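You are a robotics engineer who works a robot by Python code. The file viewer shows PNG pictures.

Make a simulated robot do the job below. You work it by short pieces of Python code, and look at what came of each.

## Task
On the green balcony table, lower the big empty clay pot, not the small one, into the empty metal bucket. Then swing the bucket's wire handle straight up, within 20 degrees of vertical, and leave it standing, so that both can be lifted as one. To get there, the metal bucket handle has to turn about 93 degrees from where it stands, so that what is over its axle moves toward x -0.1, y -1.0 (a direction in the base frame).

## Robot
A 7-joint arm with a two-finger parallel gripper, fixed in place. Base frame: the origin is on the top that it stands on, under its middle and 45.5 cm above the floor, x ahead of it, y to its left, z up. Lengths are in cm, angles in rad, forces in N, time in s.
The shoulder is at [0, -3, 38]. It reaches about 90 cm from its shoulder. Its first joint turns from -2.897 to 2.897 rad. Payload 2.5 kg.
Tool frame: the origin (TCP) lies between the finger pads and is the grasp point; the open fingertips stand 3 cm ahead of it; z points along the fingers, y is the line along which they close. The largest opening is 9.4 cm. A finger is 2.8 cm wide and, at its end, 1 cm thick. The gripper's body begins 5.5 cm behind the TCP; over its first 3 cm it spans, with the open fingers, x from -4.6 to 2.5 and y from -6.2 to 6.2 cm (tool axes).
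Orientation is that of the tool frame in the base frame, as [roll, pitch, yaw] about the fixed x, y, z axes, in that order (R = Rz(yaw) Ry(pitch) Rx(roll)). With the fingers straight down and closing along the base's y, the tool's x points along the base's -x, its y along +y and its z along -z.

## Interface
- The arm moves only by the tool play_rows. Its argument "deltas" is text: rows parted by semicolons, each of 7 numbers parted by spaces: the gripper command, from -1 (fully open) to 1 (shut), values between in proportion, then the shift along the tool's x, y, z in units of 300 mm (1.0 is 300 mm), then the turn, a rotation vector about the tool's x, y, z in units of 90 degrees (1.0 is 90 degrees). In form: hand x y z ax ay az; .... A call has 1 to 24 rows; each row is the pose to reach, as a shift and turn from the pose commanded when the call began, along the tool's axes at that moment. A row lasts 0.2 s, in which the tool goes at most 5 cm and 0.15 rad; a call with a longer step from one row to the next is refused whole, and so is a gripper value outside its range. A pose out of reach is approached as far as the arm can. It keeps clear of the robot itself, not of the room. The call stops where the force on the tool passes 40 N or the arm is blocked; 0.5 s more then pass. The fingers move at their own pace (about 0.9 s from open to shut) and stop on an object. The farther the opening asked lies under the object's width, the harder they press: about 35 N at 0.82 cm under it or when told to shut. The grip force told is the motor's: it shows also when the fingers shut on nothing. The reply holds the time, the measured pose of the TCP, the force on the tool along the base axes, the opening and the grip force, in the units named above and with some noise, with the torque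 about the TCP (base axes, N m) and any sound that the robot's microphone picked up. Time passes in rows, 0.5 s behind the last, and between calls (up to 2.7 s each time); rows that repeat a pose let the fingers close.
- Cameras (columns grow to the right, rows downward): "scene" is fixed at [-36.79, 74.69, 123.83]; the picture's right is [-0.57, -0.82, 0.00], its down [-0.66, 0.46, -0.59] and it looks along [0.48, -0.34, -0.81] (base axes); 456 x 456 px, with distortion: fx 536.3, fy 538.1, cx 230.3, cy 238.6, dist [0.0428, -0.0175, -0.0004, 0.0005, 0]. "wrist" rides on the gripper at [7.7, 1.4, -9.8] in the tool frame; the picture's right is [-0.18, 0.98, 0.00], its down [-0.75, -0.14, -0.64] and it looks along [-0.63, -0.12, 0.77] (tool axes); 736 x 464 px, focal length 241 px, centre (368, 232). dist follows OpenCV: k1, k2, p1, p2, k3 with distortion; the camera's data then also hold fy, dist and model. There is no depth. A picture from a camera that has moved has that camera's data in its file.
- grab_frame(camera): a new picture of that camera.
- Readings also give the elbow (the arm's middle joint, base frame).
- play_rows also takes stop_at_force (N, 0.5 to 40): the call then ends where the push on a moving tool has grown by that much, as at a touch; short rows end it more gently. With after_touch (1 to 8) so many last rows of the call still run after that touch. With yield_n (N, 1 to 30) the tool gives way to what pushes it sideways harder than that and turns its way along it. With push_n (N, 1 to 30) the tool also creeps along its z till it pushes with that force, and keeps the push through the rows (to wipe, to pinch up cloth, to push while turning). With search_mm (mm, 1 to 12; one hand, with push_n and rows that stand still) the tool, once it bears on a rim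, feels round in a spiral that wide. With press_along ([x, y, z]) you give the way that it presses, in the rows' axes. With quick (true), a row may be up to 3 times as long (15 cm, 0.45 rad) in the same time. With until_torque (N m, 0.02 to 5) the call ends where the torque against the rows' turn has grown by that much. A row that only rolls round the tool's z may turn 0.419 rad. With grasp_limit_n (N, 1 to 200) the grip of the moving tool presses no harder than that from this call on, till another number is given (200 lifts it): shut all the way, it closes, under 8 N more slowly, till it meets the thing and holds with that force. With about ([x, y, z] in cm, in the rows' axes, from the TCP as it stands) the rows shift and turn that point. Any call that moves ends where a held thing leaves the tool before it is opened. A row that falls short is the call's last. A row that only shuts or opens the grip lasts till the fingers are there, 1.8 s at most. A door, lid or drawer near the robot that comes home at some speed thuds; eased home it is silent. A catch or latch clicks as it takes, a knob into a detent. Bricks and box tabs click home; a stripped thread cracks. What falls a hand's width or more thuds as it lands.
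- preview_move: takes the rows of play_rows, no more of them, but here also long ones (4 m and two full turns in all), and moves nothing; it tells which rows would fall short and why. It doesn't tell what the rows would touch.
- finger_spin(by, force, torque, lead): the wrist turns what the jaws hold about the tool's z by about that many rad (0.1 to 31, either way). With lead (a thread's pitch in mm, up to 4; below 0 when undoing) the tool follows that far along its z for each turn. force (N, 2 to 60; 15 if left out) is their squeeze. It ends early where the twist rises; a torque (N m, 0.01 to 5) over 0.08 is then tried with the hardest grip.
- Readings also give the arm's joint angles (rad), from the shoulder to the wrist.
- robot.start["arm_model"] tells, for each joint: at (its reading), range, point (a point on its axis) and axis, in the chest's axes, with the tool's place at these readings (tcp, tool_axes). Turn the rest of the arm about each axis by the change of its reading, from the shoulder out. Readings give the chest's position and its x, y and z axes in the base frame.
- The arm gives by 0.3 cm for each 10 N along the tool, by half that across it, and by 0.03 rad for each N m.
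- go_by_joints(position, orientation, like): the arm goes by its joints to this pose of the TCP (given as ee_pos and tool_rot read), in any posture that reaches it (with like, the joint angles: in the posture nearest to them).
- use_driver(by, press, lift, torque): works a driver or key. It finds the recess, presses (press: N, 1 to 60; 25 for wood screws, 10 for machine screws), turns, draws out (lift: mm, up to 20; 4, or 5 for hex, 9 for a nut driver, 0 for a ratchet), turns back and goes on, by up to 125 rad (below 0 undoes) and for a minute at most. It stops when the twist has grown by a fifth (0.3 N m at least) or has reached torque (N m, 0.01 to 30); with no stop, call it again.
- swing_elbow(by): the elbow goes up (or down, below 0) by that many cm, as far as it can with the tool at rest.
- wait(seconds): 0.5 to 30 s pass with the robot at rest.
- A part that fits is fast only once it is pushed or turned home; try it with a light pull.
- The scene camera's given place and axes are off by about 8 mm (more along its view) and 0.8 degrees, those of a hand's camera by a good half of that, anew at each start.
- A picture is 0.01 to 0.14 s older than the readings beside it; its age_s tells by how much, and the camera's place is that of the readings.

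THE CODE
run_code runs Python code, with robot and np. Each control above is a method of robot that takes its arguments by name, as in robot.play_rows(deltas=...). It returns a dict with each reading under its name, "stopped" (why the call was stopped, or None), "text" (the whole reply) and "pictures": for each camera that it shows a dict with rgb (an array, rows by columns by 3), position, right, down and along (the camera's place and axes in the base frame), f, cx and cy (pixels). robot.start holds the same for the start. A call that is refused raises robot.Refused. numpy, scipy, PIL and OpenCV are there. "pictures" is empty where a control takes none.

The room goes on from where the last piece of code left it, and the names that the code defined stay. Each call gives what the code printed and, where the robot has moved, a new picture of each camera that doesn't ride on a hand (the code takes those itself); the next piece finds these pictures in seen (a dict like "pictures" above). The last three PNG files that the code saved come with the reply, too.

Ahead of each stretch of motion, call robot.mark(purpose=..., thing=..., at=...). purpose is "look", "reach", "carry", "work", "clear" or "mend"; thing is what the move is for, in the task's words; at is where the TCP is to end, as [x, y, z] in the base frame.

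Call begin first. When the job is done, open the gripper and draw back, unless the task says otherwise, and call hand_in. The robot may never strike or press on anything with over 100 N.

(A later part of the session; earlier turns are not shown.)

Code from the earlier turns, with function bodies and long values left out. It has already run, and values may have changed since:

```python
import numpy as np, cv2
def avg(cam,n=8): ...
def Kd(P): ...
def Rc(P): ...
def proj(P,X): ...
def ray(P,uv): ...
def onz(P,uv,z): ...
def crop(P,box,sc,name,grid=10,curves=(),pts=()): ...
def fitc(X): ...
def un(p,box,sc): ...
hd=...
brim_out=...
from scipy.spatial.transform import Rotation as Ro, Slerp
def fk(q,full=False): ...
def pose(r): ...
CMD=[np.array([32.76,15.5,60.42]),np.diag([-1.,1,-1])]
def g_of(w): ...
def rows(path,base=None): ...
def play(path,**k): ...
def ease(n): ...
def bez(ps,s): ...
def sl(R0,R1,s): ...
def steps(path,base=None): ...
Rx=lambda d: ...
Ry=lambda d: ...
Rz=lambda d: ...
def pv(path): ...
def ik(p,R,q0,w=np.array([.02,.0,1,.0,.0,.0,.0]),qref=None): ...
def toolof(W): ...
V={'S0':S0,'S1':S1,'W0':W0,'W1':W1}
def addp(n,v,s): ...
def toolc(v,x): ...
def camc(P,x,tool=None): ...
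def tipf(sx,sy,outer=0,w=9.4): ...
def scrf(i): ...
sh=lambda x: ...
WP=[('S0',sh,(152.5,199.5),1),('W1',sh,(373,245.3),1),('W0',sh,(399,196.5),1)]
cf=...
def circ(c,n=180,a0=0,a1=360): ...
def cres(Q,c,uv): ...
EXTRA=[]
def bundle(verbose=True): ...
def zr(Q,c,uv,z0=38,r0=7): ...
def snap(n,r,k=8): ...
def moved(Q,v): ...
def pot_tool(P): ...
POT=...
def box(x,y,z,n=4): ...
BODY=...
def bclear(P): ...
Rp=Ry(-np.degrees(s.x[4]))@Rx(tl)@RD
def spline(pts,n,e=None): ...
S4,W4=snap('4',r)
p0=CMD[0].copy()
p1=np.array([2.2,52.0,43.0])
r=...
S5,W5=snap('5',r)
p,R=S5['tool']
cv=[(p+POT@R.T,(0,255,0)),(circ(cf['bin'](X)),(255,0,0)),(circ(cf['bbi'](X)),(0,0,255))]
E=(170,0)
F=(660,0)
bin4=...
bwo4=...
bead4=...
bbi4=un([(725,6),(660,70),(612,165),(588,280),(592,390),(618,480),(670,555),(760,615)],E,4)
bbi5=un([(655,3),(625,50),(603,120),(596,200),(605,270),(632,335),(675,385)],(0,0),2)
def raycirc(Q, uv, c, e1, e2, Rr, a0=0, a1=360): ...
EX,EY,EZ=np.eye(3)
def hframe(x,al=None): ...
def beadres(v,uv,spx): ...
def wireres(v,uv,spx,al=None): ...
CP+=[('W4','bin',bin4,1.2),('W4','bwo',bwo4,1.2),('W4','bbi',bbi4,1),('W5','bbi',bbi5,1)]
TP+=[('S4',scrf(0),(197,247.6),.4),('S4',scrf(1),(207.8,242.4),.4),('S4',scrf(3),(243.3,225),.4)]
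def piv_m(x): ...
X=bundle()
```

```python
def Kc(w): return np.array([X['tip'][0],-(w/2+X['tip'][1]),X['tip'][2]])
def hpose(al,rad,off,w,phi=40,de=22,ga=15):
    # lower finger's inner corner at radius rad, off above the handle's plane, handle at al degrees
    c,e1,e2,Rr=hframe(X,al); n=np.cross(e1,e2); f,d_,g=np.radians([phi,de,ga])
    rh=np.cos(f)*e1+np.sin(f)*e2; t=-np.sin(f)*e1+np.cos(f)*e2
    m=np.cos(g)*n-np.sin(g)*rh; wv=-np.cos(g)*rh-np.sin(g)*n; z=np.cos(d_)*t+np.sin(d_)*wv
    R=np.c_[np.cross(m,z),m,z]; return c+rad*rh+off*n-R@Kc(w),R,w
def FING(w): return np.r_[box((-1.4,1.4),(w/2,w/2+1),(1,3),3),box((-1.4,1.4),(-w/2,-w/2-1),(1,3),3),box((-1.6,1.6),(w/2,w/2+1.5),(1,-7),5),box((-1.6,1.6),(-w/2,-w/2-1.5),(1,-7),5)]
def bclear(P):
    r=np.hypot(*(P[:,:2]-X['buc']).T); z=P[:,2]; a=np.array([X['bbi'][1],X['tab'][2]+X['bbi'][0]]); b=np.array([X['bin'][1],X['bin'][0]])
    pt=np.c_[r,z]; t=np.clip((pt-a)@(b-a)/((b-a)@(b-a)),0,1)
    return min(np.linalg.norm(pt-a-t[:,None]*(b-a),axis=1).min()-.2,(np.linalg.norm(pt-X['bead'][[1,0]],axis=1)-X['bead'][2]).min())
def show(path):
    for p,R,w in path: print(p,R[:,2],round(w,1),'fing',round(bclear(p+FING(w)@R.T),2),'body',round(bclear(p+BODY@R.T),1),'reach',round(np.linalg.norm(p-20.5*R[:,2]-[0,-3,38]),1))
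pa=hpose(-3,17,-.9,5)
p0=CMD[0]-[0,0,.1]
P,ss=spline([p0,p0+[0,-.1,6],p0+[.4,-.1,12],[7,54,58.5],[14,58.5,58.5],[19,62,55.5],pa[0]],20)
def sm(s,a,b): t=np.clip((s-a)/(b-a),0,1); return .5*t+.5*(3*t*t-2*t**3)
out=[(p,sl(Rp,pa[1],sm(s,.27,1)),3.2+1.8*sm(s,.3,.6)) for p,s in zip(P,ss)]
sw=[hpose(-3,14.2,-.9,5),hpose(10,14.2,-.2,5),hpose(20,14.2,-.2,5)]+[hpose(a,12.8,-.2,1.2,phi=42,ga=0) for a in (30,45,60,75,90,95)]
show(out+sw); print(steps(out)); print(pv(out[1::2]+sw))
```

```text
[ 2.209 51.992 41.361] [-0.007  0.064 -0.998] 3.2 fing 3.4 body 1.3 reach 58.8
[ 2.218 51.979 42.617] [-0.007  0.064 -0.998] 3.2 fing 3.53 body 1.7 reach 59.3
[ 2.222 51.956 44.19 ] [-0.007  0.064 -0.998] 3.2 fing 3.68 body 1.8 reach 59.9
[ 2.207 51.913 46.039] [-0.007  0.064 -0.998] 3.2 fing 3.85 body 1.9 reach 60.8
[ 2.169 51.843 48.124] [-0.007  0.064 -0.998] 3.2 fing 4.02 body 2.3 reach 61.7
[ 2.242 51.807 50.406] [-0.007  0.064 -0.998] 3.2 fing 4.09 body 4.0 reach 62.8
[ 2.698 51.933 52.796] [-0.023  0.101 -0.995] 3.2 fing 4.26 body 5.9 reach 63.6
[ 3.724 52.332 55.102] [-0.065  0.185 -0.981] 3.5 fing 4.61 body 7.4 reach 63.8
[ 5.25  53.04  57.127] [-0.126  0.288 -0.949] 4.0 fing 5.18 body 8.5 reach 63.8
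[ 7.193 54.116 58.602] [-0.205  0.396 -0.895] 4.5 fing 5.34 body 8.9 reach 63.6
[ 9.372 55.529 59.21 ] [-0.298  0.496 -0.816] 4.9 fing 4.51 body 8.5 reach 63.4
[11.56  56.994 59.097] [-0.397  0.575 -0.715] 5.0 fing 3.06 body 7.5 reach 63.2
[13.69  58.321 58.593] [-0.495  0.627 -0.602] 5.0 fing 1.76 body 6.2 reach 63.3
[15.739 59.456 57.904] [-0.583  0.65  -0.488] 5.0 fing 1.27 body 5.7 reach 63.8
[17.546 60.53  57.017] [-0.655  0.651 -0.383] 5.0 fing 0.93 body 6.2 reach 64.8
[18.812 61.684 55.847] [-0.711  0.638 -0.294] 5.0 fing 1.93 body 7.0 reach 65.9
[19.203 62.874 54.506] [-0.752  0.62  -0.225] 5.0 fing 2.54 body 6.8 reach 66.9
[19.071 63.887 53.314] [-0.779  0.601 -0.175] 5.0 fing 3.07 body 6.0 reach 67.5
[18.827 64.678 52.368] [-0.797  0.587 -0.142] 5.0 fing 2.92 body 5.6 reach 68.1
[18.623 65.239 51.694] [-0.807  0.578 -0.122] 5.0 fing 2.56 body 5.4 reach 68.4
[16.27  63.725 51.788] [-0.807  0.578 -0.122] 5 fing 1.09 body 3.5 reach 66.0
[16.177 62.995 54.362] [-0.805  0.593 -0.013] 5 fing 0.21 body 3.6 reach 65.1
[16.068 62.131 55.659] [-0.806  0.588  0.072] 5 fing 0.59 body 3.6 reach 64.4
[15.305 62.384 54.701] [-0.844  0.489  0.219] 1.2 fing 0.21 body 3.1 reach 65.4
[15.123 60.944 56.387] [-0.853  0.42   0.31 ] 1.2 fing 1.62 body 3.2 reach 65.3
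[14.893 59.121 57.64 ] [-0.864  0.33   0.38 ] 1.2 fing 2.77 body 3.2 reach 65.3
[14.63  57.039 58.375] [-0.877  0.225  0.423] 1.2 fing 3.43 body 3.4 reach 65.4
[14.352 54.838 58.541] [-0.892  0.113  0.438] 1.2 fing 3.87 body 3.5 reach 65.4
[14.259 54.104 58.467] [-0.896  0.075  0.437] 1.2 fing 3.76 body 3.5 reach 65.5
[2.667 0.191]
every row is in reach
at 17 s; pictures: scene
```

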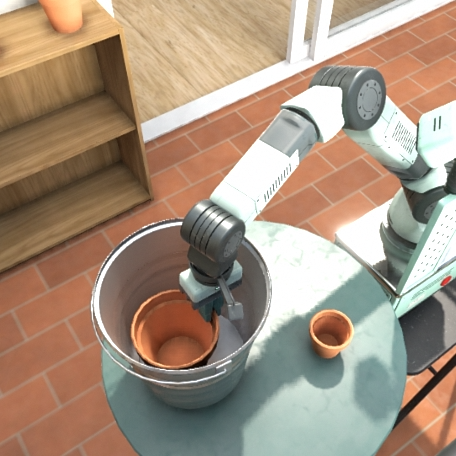

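```python
def resample(dense,n,kp=3.2,kr=.135,ramp=.15):
    c=np.r_[0,np.cumsum([max(np.linalg.norm(b[0]-a[0])/kp,Ro.from_matrix(b[1]@a[1].T).magnitude()/kr) for a,b in zip(dense,dense[1:])])]
    t=(np.arange(n)+.5)/n; v=np.minimum(1,np.minimum(.3+.7*t/ramp,.3+.7*(1-t)/ramp)); s=np.cumsum(v)/v.sum()
    return [dense[min(len(dense)-1,int(np.searchsorted(c,si*c[-1]-1e-9)))] for si in s]
pa=hpose(-3,16.2,-.9,5,phi=35,de=27)
p0=CMD[0].copy()
P,ss=spline([p0,p0+[0,-.1,6],p0+[.3,0,12],[6.5,53.5,59.5],[14,57.5,60.5],[19.3,61.3,56.5],pa[0]],0,np.linspace(0,1,400))
dense=[(p,sl(Rp,pa[1],sm(s,.25,1)),3.2+1.8*sm(s,.3,.6)) for p,s in zip(P,ss)]
out=[(p0,Rp,3.2)]+resample(dense,22)
show(out); print(steps(out)); print(pv(out))
```

```text
[ 2.2  52.   40.56] [-0.007  0.064 -0.998] 3.2 fing 3.32 body 1.2 reach 58.5
[ 2.209 51.977 41.729] [-0.007  0.064 -0.998] 3.2 fing 3.43 body 1.5 reach 58.9
[ 2.217 51.948 43.323] [-0.007  0.064 -0.998] 3.2 fing 3.58 body 1.7 reach 59.6
[ 2.212 51.912 45.554] [-0.007  0.064 -0.998] 3.2 fing 3.79 body 1.8 reach 60.5
[ 2.175 51.889 48.211] [-0.007  0.064 -0.998] 3.2 fing 4.07 body 2.4 reach 61.8
[ 2.259 51.922 50.865] [-0.007  0.064 -0.998] 3.2 fing 4.18 body 4.5 reach 63.2
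[ 2.719 52.066 53.474] [-0.034  0.123 -0.992] 3.2 fing 4.44 body 6.4 reach 63.7
[ 3.614 52.35  55.841] [-0.076  0.204 -0.976] 3.5 fing 4.99 body 8.0 reach 63.9
[ 4.686 52.734 57.632] [-0.123  0.28  -0.952] 3.8 fing 5.63 body 9.1 reach 63.9
[ 5.983 53.267 59.079] [-0.175  0.355 -0.918] 4.2 fing 6.01 body 9.8 reach 63.9
[ 7.361 53.912 60.044] [-0.229  0.421 -0.878] 4.5 fing 6.01 body 10.1 reach 63.9
[ 8.786 54.64  60.614] [-0.284  0.479 -0.831] 4.8 fing 5.69 body 10.1 reach 63.8
[10.264 55.432 60.88 ] [-0.343  0.53  -0.776] 5.0 fing 5.13 body 9.9 reach 63.8
[11.753 56.251 60.889] [-0.403  0.573 -0.714] 5.0 fing 4.49 body 9.4 reach 63.8
[13.227 57.071 60.684] [-0.463  0.607 -0.646] 5.0 fing 3.89 body 8.7 reach 63.8
[14.674 57.874 60.298] [-0.522  0.63  -0.575] 5.0 fing 3.5 body 8.0 reach 64.1
[16.071 58.665 59.739] [-0.577  0.643 -0.503] 5.0 fing 3.08 body 7.6 reach 64.5
[17.444 59.516 58.934] [-0.632  0.647 -0.427] 5.0 fing 2.42 body 7.4 reach 65.1
[18.705 60.506 57.716] [-0.686  0.64  -0.346] 5.0 fing 2.23 body 7.5 reach 65.8
[19.39  61.571 56.032] [-0.734  0.624 -0.269] 5.0 fing 2.44 body 7.6 reach 66.5
[19.27  62.547 54.156] [-0.771  0.603 -0.204] 5.0 fing 2.48 body 6.9 reach 66.9
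[18.911 63.213 52.753] [-0.793  0.587 -0.164] 5.0 fing 2.79 body 6.1 reach 67.1
[18.626 63.643 51.824] [-0.804  0.577 -0.142] 5.0 fing 2.02 body 5.8 reach 67.2
[2.657 0.116]
every row is in reach
at 17 s; pictures: scene
```

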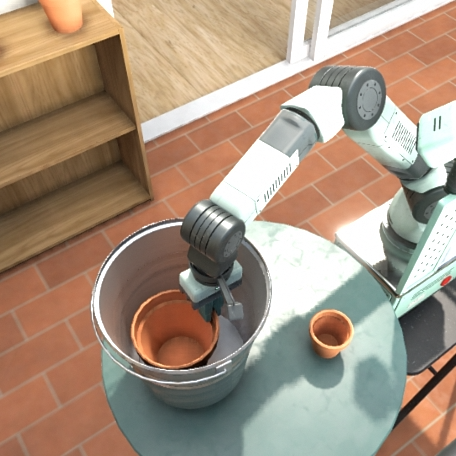

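```python
k=next(i for i,d_ in enumerate(dense) if d_[0][2]>56)
o1=[(p0,Rp,3.2)]+resample(dense[:k+1],8); o2=resample(dense[k:],15)
robot.mark(purpose='clear',thing='big empty clay pot',at=o1[-1][0].round(1).tolist())
r=play(o1)
S6,W6=snap('6',r,4)
if not r['stopped'] and abs(r['force'][2])<2:
    robot.mark(purpose='reach',thing="bucket's wire handle",at=pa[0].round(1).tolist())
    print(steps(o2)); r=play(o2)
    S7,W7=snap('7',r)
def wire(al=None,n=90):
    c,e1,e2,Rr=hframe(X,al); a=np.linspace(0,np.pi,n); return c+Rr*(np.cos(a)[:,None]*e1+np.sin(a)[:,None]*e2)
cv=[(wire(),(255,0,0)),(circ(np.r_[X['buc'],X['bead'][:2]]),(0,0,255))]
crop(camc(W6,X),(0,0,736,464),2,'w6.png',grid=50,curves=cv)
crop(camc(W7,X),(0,0,736,464),2,'w.png',grid=50,curves=cv)
crop(camc(S7,X),(40,130,300,420),4,'s.png',grid=20,curves=cv)
```

```text
time_s: 20.5
ee_pos: [4.0, 52.42, 55.98]
tool_rot: [2.92, -0.057, -3.03]
force: [0.7, -1.0, 0.6]
torque: [0.01, 0.05, -0.02]
opening: 3.53
grip_force: 0.2
joint angles: [-1.014, 0.557, 0.857, 1.023, -0.368, 1.496, 1.621]
elbow: [8.84, 16.84, 67.61]
joints allow a turn about the tool's z of: [1.396, -4.887]
chest position: [-0.11, 0.02, 38.07]
chest axes: [[1.0, 0.0, 0.0], [0.0, 1.0, 0.0], [0.0, 0.0, 1.0]]
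STOP None err [ 0.292  0.039 -0.049] [ 0.041 -0.022 -0.09 ]
[2.424 0.12 ]
time_s: 24.0
ee_pos: [18.75, 63.5, 51.82]
tool_rot: [1.717, 0.183, -2.166]
force: [-0.4, 1.2, -0.9]
torque: [-0.04, 0.0, 0.03]
opening: 5.04
grip_force: 0.2
joint angles: [-0.649, 1.285, 1.51, 0.721, 0.003, 1.176, 0.068]
elbow: [25.7, 21.02, 48.01]
joints allow a turn about the tool's z of: [3.142, -3.316]
chest position: [-0.11, 0.02, 38.07]
chest axes: [[1.0, 0.0, 0.0], [0.0, 1.0, 0.0], [0.0, 0.0, 1.0]]
STOP None err [ 0.124 -0.143 -0.004] [-0.171  0.06  -0.013]
at 24 s; pictures: scene, w6.png, w.png, s.png
```

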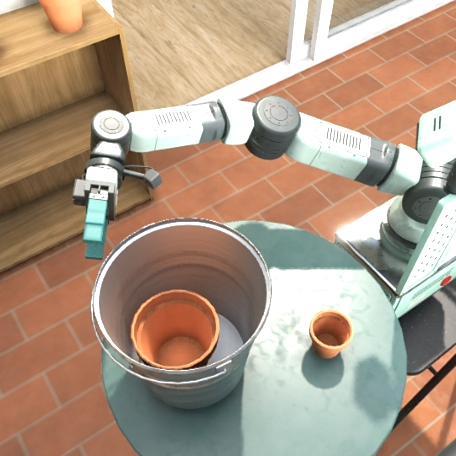

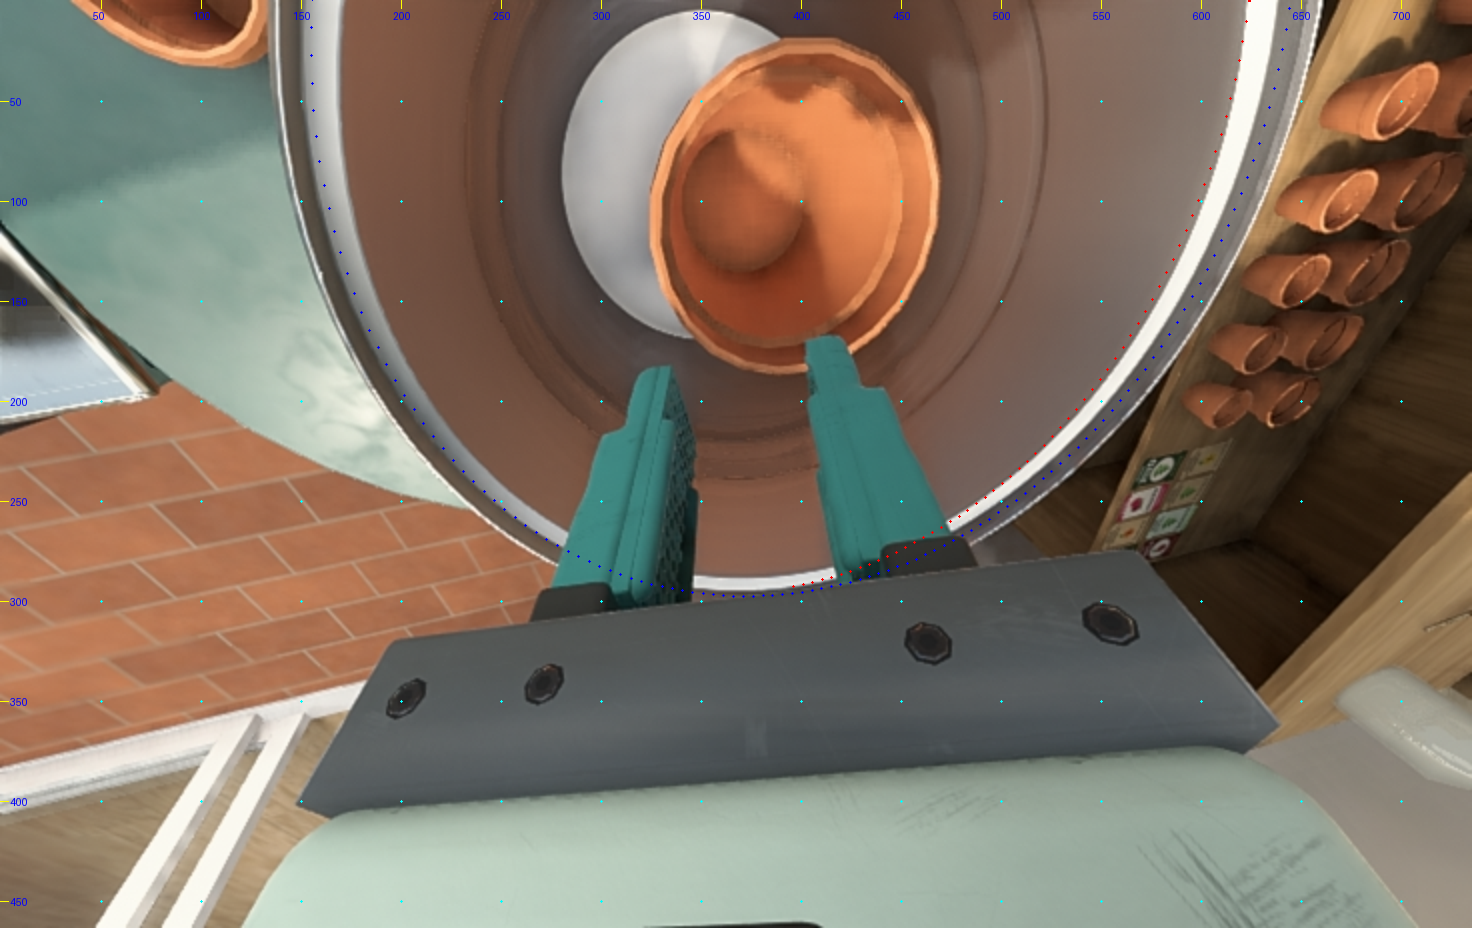

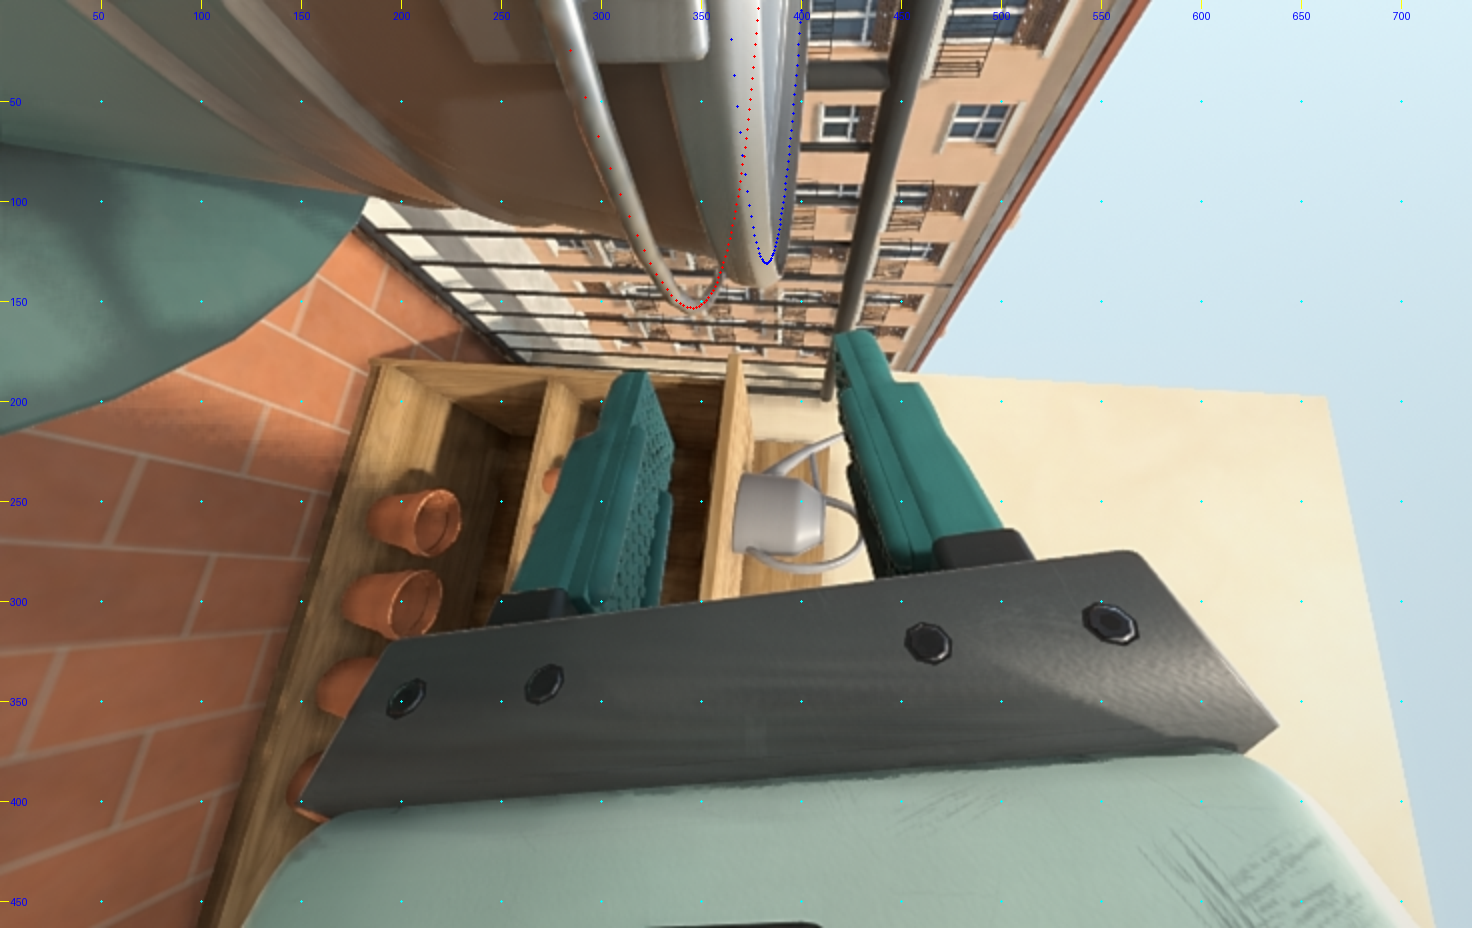

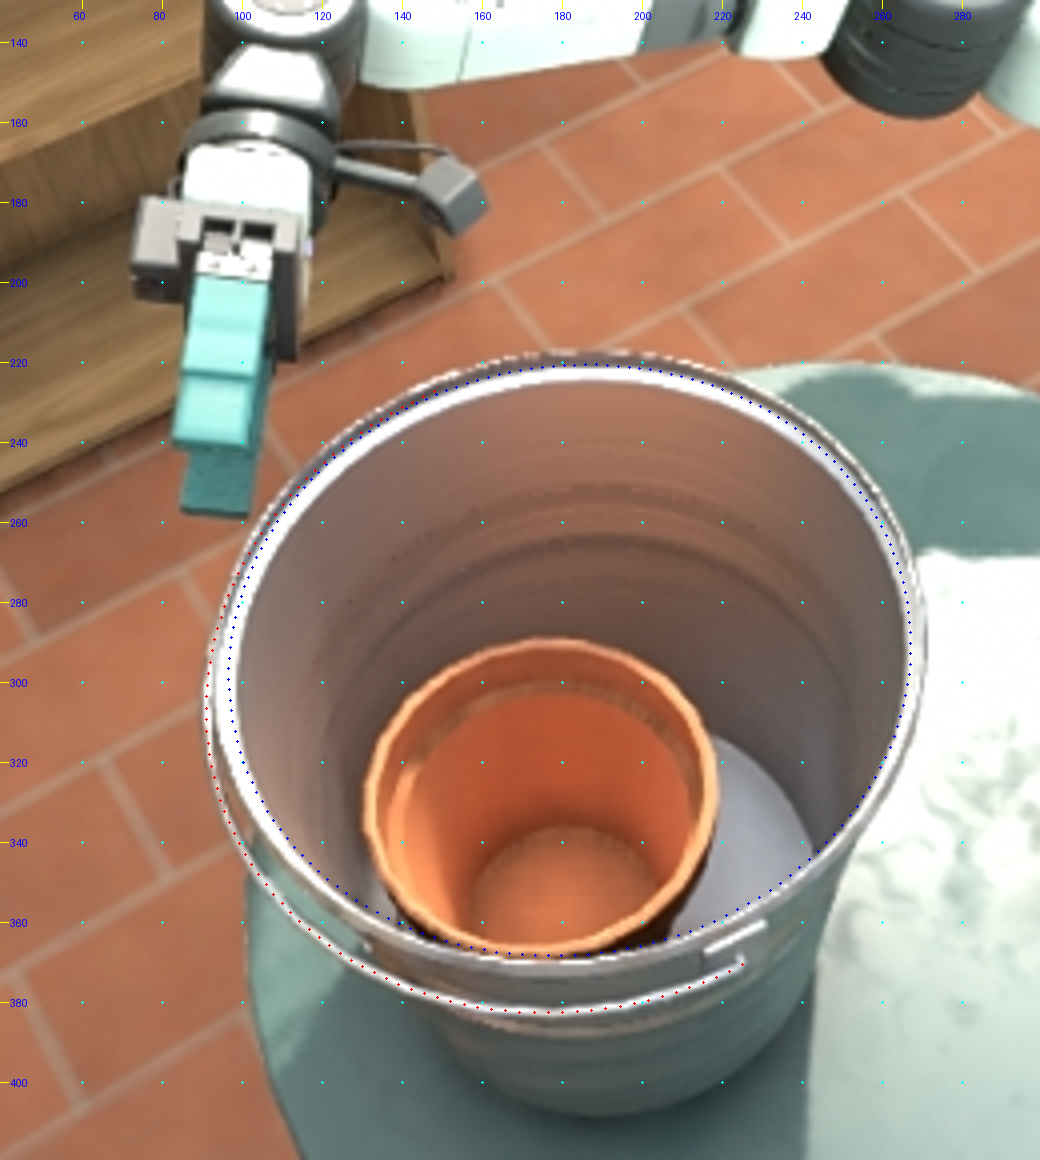

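```python
crop(W7,(260,0,440,200),6,'a.png',grid=10)
crop(S7,(70,215,130,280),14,'b.png',grid=5)
```

```text
at 24 s; pictures: a.png, b.png
```

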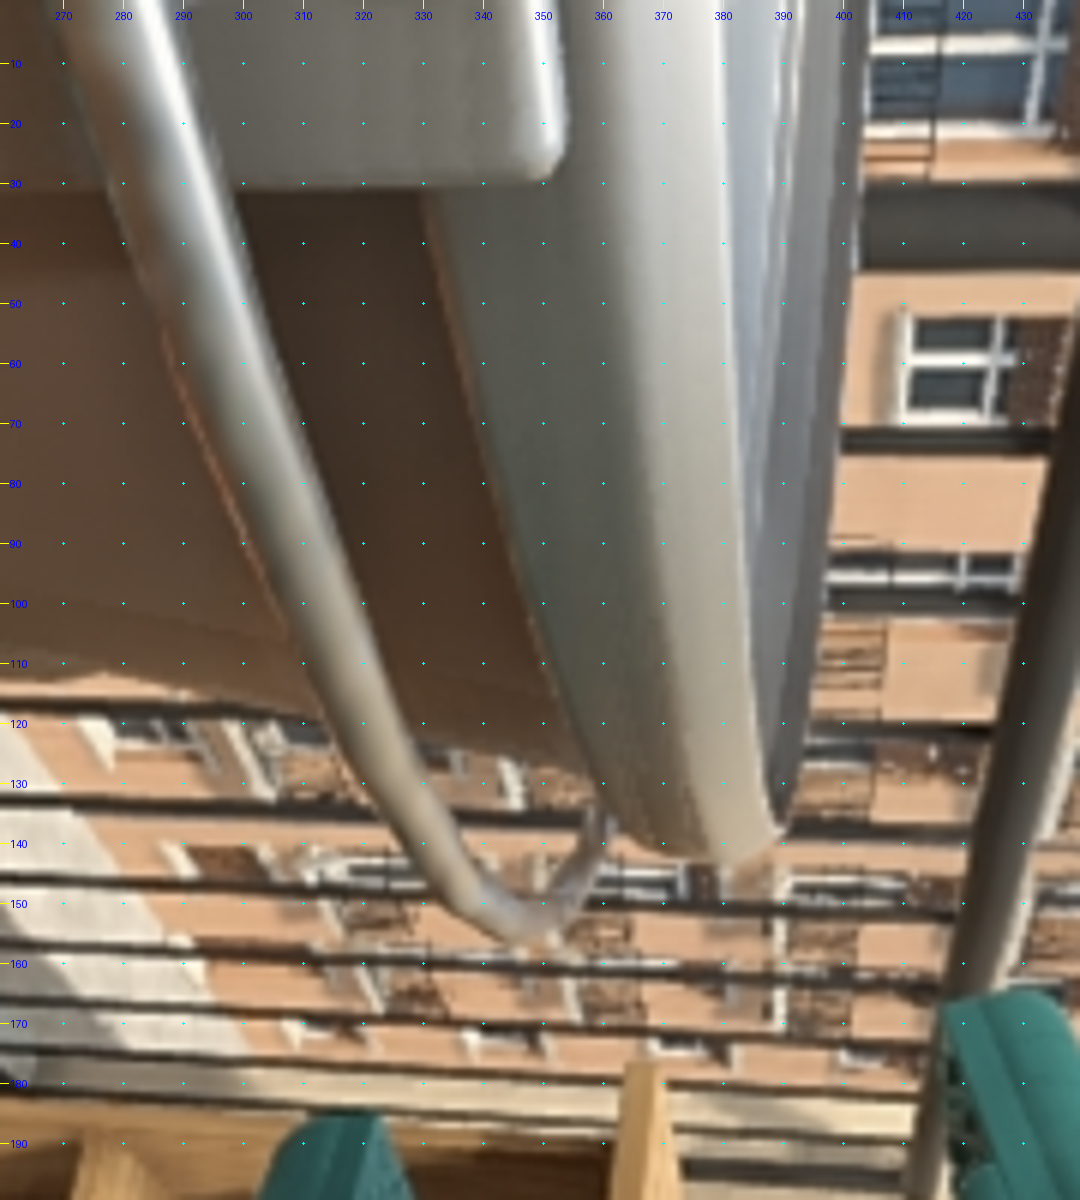

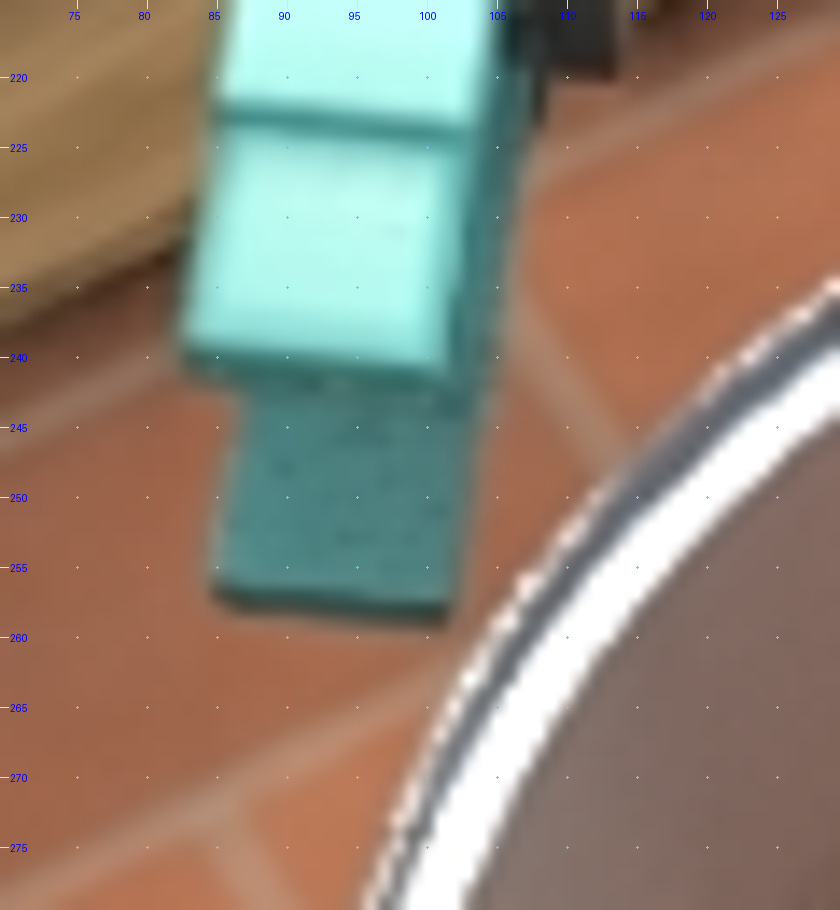

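```python
G=(260,0)
w7=un([(140,100),(174,200),(213,300),(250,400),(287,500),(322,600),(362,700),(410,800),(452,878),(490,912),(525,920),(560,900),(590,850)],G,6)
EXTRA.append(('wire7',wireres('W7',w7,1.2)))
TP+=[('W7',tipf(1,-1,0,5.),(323,184.3),.7),('W7',tipf(1,1,0,5.),(417,167),.7),('S7',tipf(1,-1,0,5.),(101.6,257.4),.4),('S7',tipf(-1,-1,0,5.),(84.4,256),.4)]
X=bundle(False); print({k:X[k] for k in('buc','hnd','bead','tip','e7','st','sr','wt')})
T7=toolc('W7',X); Q=camc(W7,X,T7); c=hframe(X)[0]
def prof(Q,uv):
    D_=ray(Q,uv); o=Q['position']-c; t=-(D_[:,:2]@o[:2])/(D_[:,:2]**2).sum(1); P=o+D_*t[:,None]
    return np.c_[np.hypot(P[:,0],P[:,1]),P[:,2],np.linalg.norm(P,axis=1),np.degrees(np.arctan2(P[:,1],P[:,0]))-X['hnd'][2],t]
print(prof(Q,un([(450,742),(580,772),(620,835),(660,852),(720,865),(750,855),(785,830),(520,898),(520,920),(520,943)],G,6)))
K=T7[0]+T7[1]@Kc(5)-c; print(np.hypot(*K[:2]),K[2],prof(Q,[(323,184.3)]))
print(raycirc(Q,w7,*hframe(X),0,180))
```

```text
{'buc': array([ 1.755, 56.902]), 'hnd': array([50.057, 14.545, -7.187, -3.1  ]), 'bead': array([51.604, 13.219,  0.623]), 'tip': array([1.368, 0.093, 2.915, 0.923]), 'e7': array([-0.005,  0.001, -0.009, -0.   ,  0.   , -0.   ]), 'st': array([-1.185,  0.791, -0.027]), 'sr': array([ 0.002, -0.001, -0.   ]), 'wt': array([-0.383, -0.292,  0.634])}
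[[12.861 -1.588 12.959 45.516 16.683]
 [13.103 -0.174 13.105 44.65  16.183]
 [13.682  0.333 13.686 42.537 15.613]
 [13.826  0.761 13.847 42.    15.426]
 [13.924  1.375 13.992 41.632 15.272]
 [13.82   1.66  13.919 42.024 15.344]
 [13.575  1.98  13.718 42.933 15.543]
 [14.312 -0.559 14.323 40.151 15.203]
 [14.518 -0.512 14.527 39.353 14.996]
 [14.732 -0.461 14.739 38.51  14.775]]
16.29801522310125 -1.4972548539561927 [[16.295 -1.273 16.345 31.899 13.251]]
(array([ 0.033,  0.024, -0.002, -0.018, -0.029, -0.02 , -0.017, -0.019,  0.028,  0.011, -0.018, -0.025, -0.03 ]), array([ 7.229,  7.397,  7.613,  7.89 ,  8.254,  8.74 ,  9.433, 10.524, 11.986, 13.447, 15.215, 17.568, 19.984]), array([ 3.333,  4.644,  6.169,  7.945, 10.069, 12.667, 16.071, 21.02 , 27.225, 33.187, 40.28 , 49.725, 59.636]))
at 24 s; pictures: none, as the robot has not moved
```

```python
pb=hpose(-3,14.15,-.6,5)
robot.mark(purpose='reach',thing="bucket's wire handle",at=pb[0].round(1).tolist())
p0,R0=CMD
r=play([(p0+(pb[0]-p0)*s,sl(R0,pb[1],s),5) for s in ease(4)])
S8,W8=snap('8',r)
def rep(n,w,al=None):
    T=V['W'+n]['tool']; Q=camc(V['W'+n],X); K=T[0]+T[1]@Kc(w)-c; print('corner r,h,dist',np.hypot(*K[:2]),K[2],np.linalg.norm(K))
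    cv=[(wire(al),(255,0,0)),(circ(np.r_[X['buc'],c[2]+1.375,13.92]),(0,0,255))]
    crop(Q,(260,60,460,260),5,'w.png',grid=10,curves=cv)
    crop(camc(V['S'+n],X),(60,170,300,420),4,'s.png',grid=20,curves=[(wire(al,30),(255,0,0)),(circ(cf['bin'](X),60),(0,0,255))])
rep('8',5)
```

```text
time_s: 25.2
ee_pos: [16.22, 63.61, 52.14]
tool_rot: [1.699, 0.194, -2.17]
force: [0.4, 1.2, -0.8]
torque: [0.02, 0.0, 0.01]
opening: 5.04
grip_force: 0.0
joint angles: [-0.618, 1.292, 1.567, 0.852, -0.033, 1.07, 0.086]
elbow: [26.46, 20.22, 48.0]
joints allow a turn about the tool's z of: [3.316, -3.316]
chest position: [-0.11, 0.02, 38.07]
chest axes: [[1.0, 0.0, 0.0], [0.0, 1.0, 0.0], [0.0, 0.0, 1.0]]
STOP None err [ 0.018 -0.11   0.014] [-0.199 -0.115 -0.189]
corner r,h,dist 14.070567440112367 -1.1187452031248029 14.114972862753405
at 25 s; pictures: scene, w.png, s.png
```

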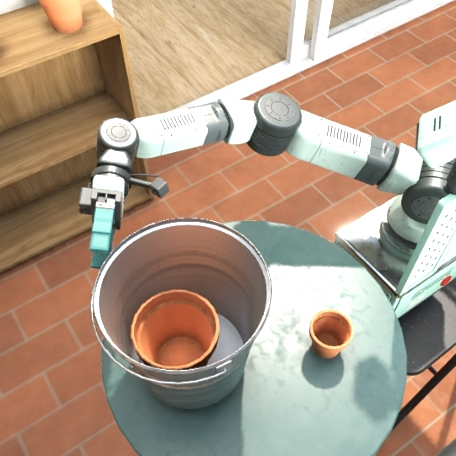

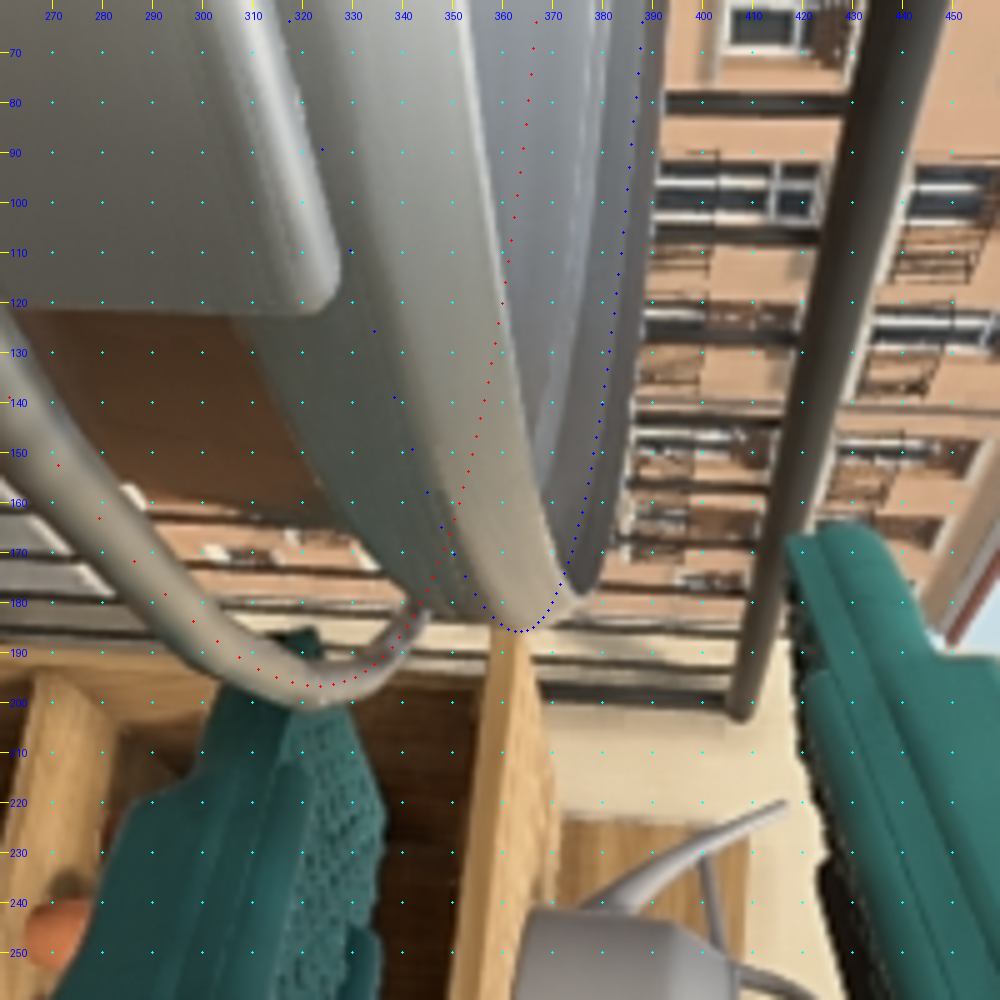

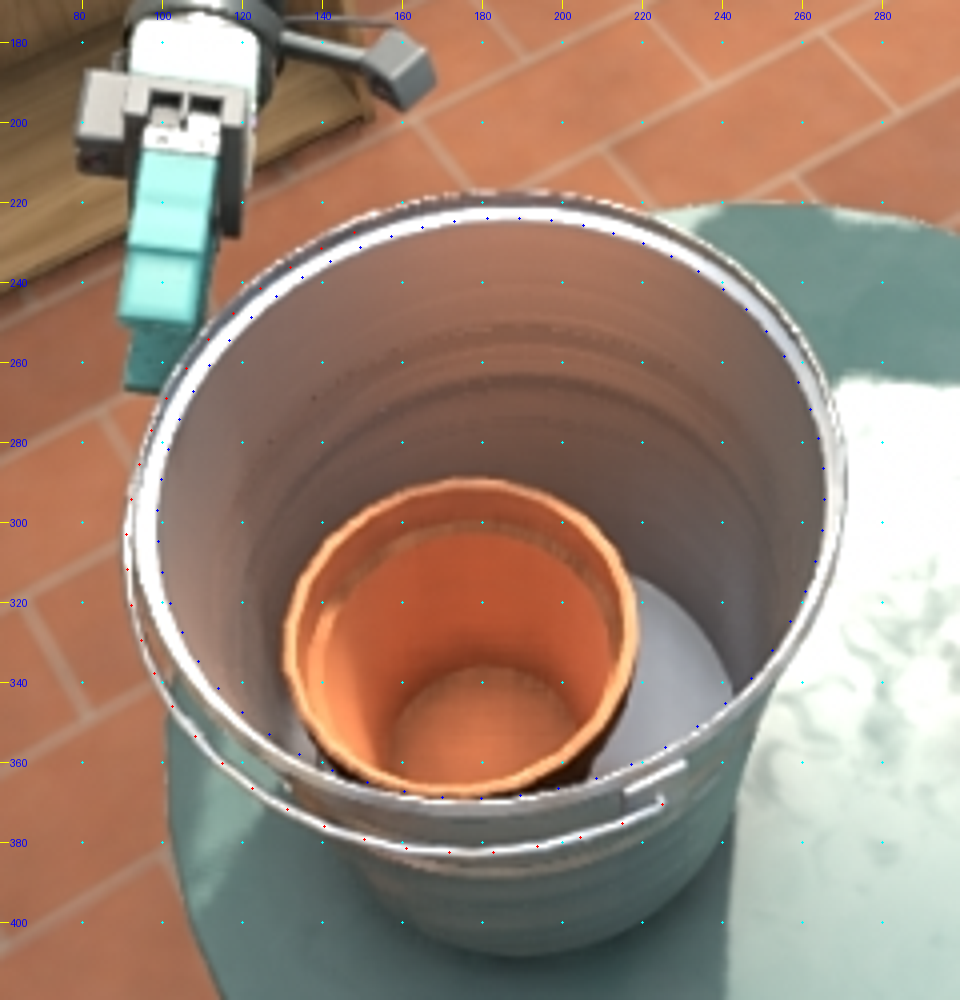

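```python
path=[hpose(-3,14.3,-.3,5)]+[hpose(a,14.33-.1*np.clip((a-15)/8,0,1),-.2,5) for a in np.linspace(0,23,9)]
robot.mark(purpose='work',thing="bucket's wire handle",at=path[-1][0].round(1).tolist())
r=play(path,stop_at_force=5)
S9,W9=snap('9',r); rep('9',5,23)
```

```text
time_s: 27.7
ee_pos: [16.05, 61.95, 56.08]
tool_rot: [1.451, 0.597, -2.264]
force: [0.3, 1.2, -1.2]
torque: [0.02, 0.0, -0.01]
opening: 5.05
grip_force: 0.4
joint angles: [-0.546, 1.388, 1.766, 0.997, -0.017, 0.944, -0.344]
elbow: [28.96, 18.66, 45.31]
joints allow a turn about the tool's z of: [3.84, -2.967]
chest position: [-0.11, 0.02, 38.07]
chest axes: [[1.0, 0.0, 0.0], [0.0, 1.0, 0.0], [0.0, 0.0, 1.0]]
STOP None err [0.023 0.107 0.017] [ 0.29  -0.107 -0.012]
corner r,h,dist 13.88526816022239 3.4001923916314993 14.295523081769147
at 28 s; pictures: scene, w.png, s.png
```

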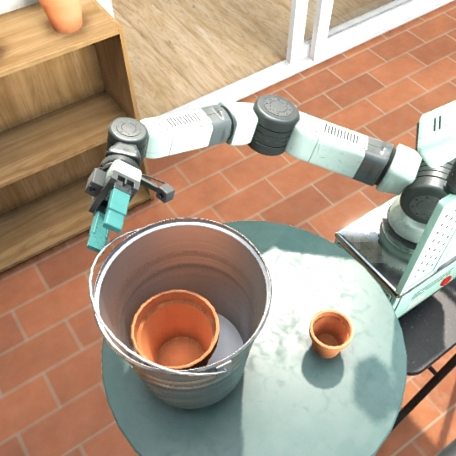

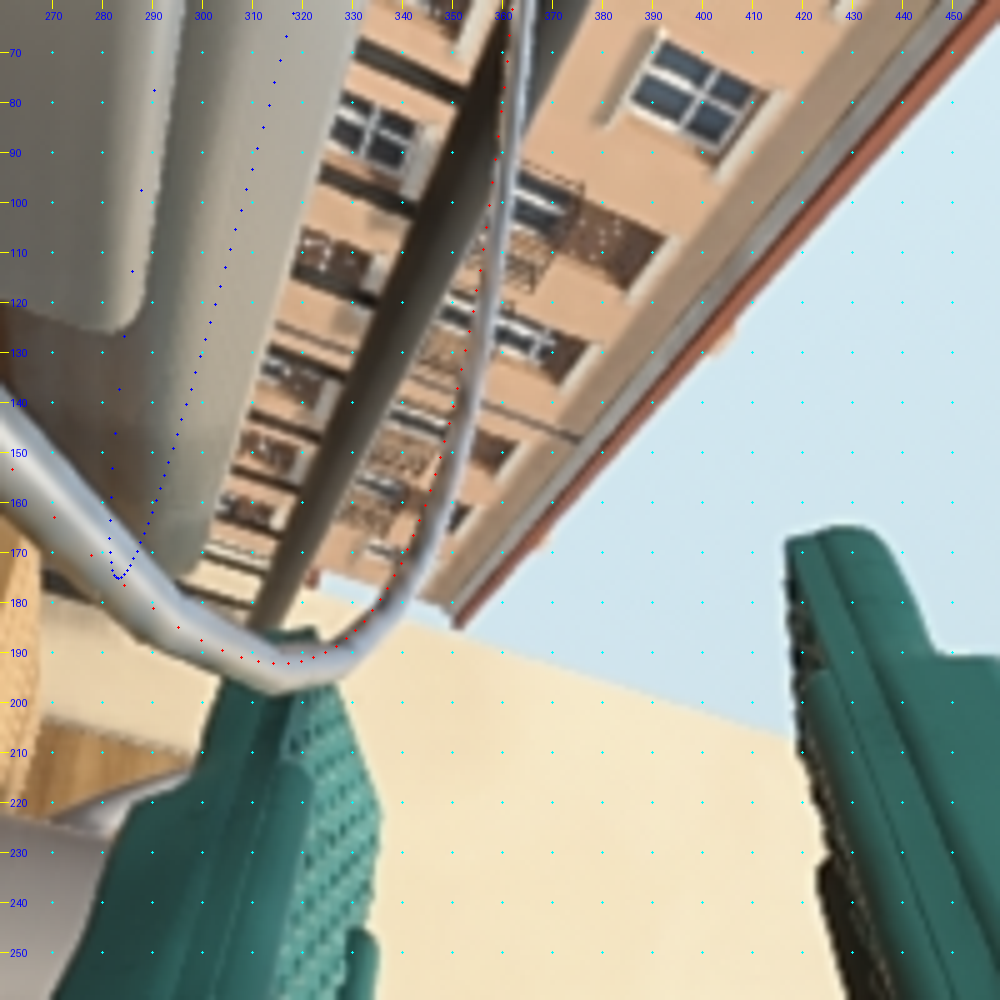

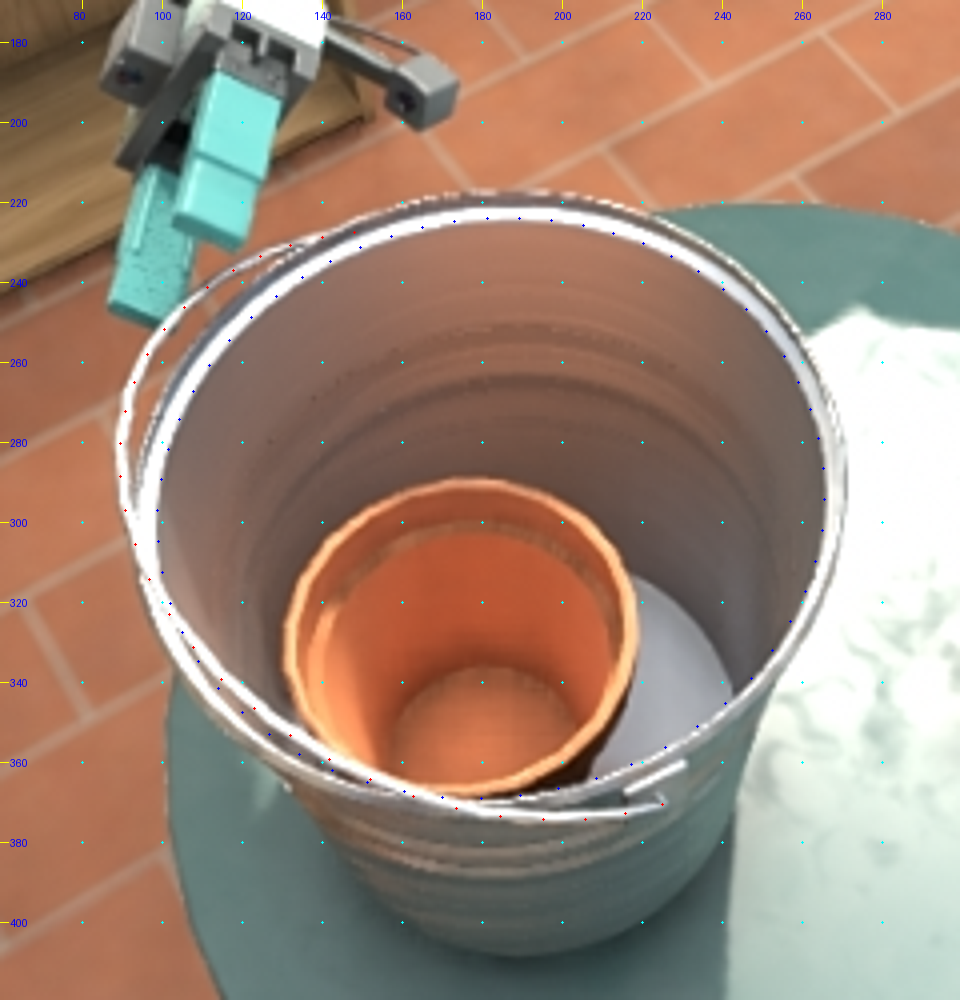

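```python
path=[]
for s in ease(18):
    a=23+67*s; k1=sm(a,23,45); k2=sm(a,26,62)
    path.append(hpose(a,14.23-1.33*k1,-.2,5-3.7*k2,phi=40+2*k1,ga=15*(1-k2)))
show(path); print(steps(path)); t=pv(path); print(t)
if t.startswith('every'):
    robot.mark(purpose='work',thing="bucket's wire handle",at=path[-1][0].round(1).tolist())
    r=play(path,stop_at_force=5)
    S10,W10=snap('10',r); rep('10',1.3,90)
    crop(camc(W10,X),(0,0,736,464),2,'w.png',grid=50,curves=[(wire(90),(255,0,0))])
```

```text
[15.941 61.656 56.25 ] [-0.808  0.579  0.111] 5.0 fing 0.98 body 3.6 reach 64.0
[15.804 61.402 56.475] [-0.811  0.571  0.131] 4.9 fing 1.19 body 3.5 reach 63.9
[15.632 61.13  56.676] [-0.816  0.556  0.157] 4.7 fing 1.26 body 3.5 reach 63.8
[15.416 60.834 56.856] [-0.824  0.535  0.188] 4.4 fing 1.33 body 3.5 reach 63.7
[15.183 60.533 57.005] [-0.832  0.508  0.222] 3.9 fing 1.55 body 3.4 reach 63.8
[14.982 60.241 57.132] [-0.842  0.475  0.257] 3.4 fing 1.81 body 3.4 reach 64.0
[14.921 59.964 57.276] [-0.849  0.44   0.293] 2.8 fing 2.01 body 3.3 reach 64.3
[14.951 59.673 57.452] [-0.855  0.402  0.329] 2.2 fing 2.33 body 3.3 reach 64.6
[14.948 59.323 57.645] [-0.86   0.361  0.36 ] 1.7 fing 2.66 body 3.3 reach 65.0
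[14.911 58.882 57.863] [-0.865  0.321  0.385] 1.3 fing 2.92 body 3.3 reach 65.3
[14.831 58.237 58.132] [-0.87   0.288  0.401] 1.3 fing 3.14 body 3.4 reach 65.4
[14.748 57.578 58.345] [-0.874  0.255  0.414] 1.3 fing 3.34 body 3.4 reach 65.4
[14.668 56.944 58.496] [-0.878  0.223  0.424] 1.3 fing 3.52 body 3.5 reach 65.4
[14.594 56.353 58.592] [-0.882  0.193  0.431] 1.3 fing 3.66 body 3.5 reach 65.4
[14.527 55.823 58.641] [-0.885  0.166  0.435] 1.3 fing 3.78 body 3.6 reach 65.4
[14.47  55.371 58.657] [-0.888  0.144  0.437] 1.3 fing 3.87 body 3.6 reach 65.4
[14.425 55.013 58.653] [-0.89   0.125  0.438] 1.3 fing 3.93 body 3.6 reach 65.4
[14.393 54.761 58.64 ] [-0.892  0.112  0.438] 1.3 fing 3.94 body 3.6 reach 65.4
[0.703 0.083]
every row is in reach
time_s: 29.8
ee_pos: [15.44, 60.24, 57.13]
tool_rot: [1.223, 0.769, -2.345]
force: [-0.1, 0.5, -0.7]
torque: [0.01, -0.03, -0.01]
opening: 2.23
grip_force: 0.1
joint angles: [-0.562, 1.482, 1.887, 1.007, 0.003, 1.004, -0.581]
elbow: [28.76, 19.61, 42.52]
joints allow a turn about the tool's z of: [4.014, -2.793]
chest position: [-0.11, 0.02, 38.07]
chest axes: [[1.0, 0.0, 0.0], [0.0, 1.0, 0.0], [0.0, 0.0, 1.0]]
stopped in row 8: the force on the tool changed by as much as was asked; the commanded pose now lies on the row's line, as far along as the tool got
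STOP stopped in row 8: the force on the tool changed by as much as was asked; the commanded pose now lies on the row's line, as far along as the tool got err [ 1.047  5.479 -1.51 ] [-42.854   2.677  -6.736]
corner r,h,dist 11.608751156631556 6.33617886016858 13.225364492695153
at 30 s; pictures: scene, s.png, w.png
```

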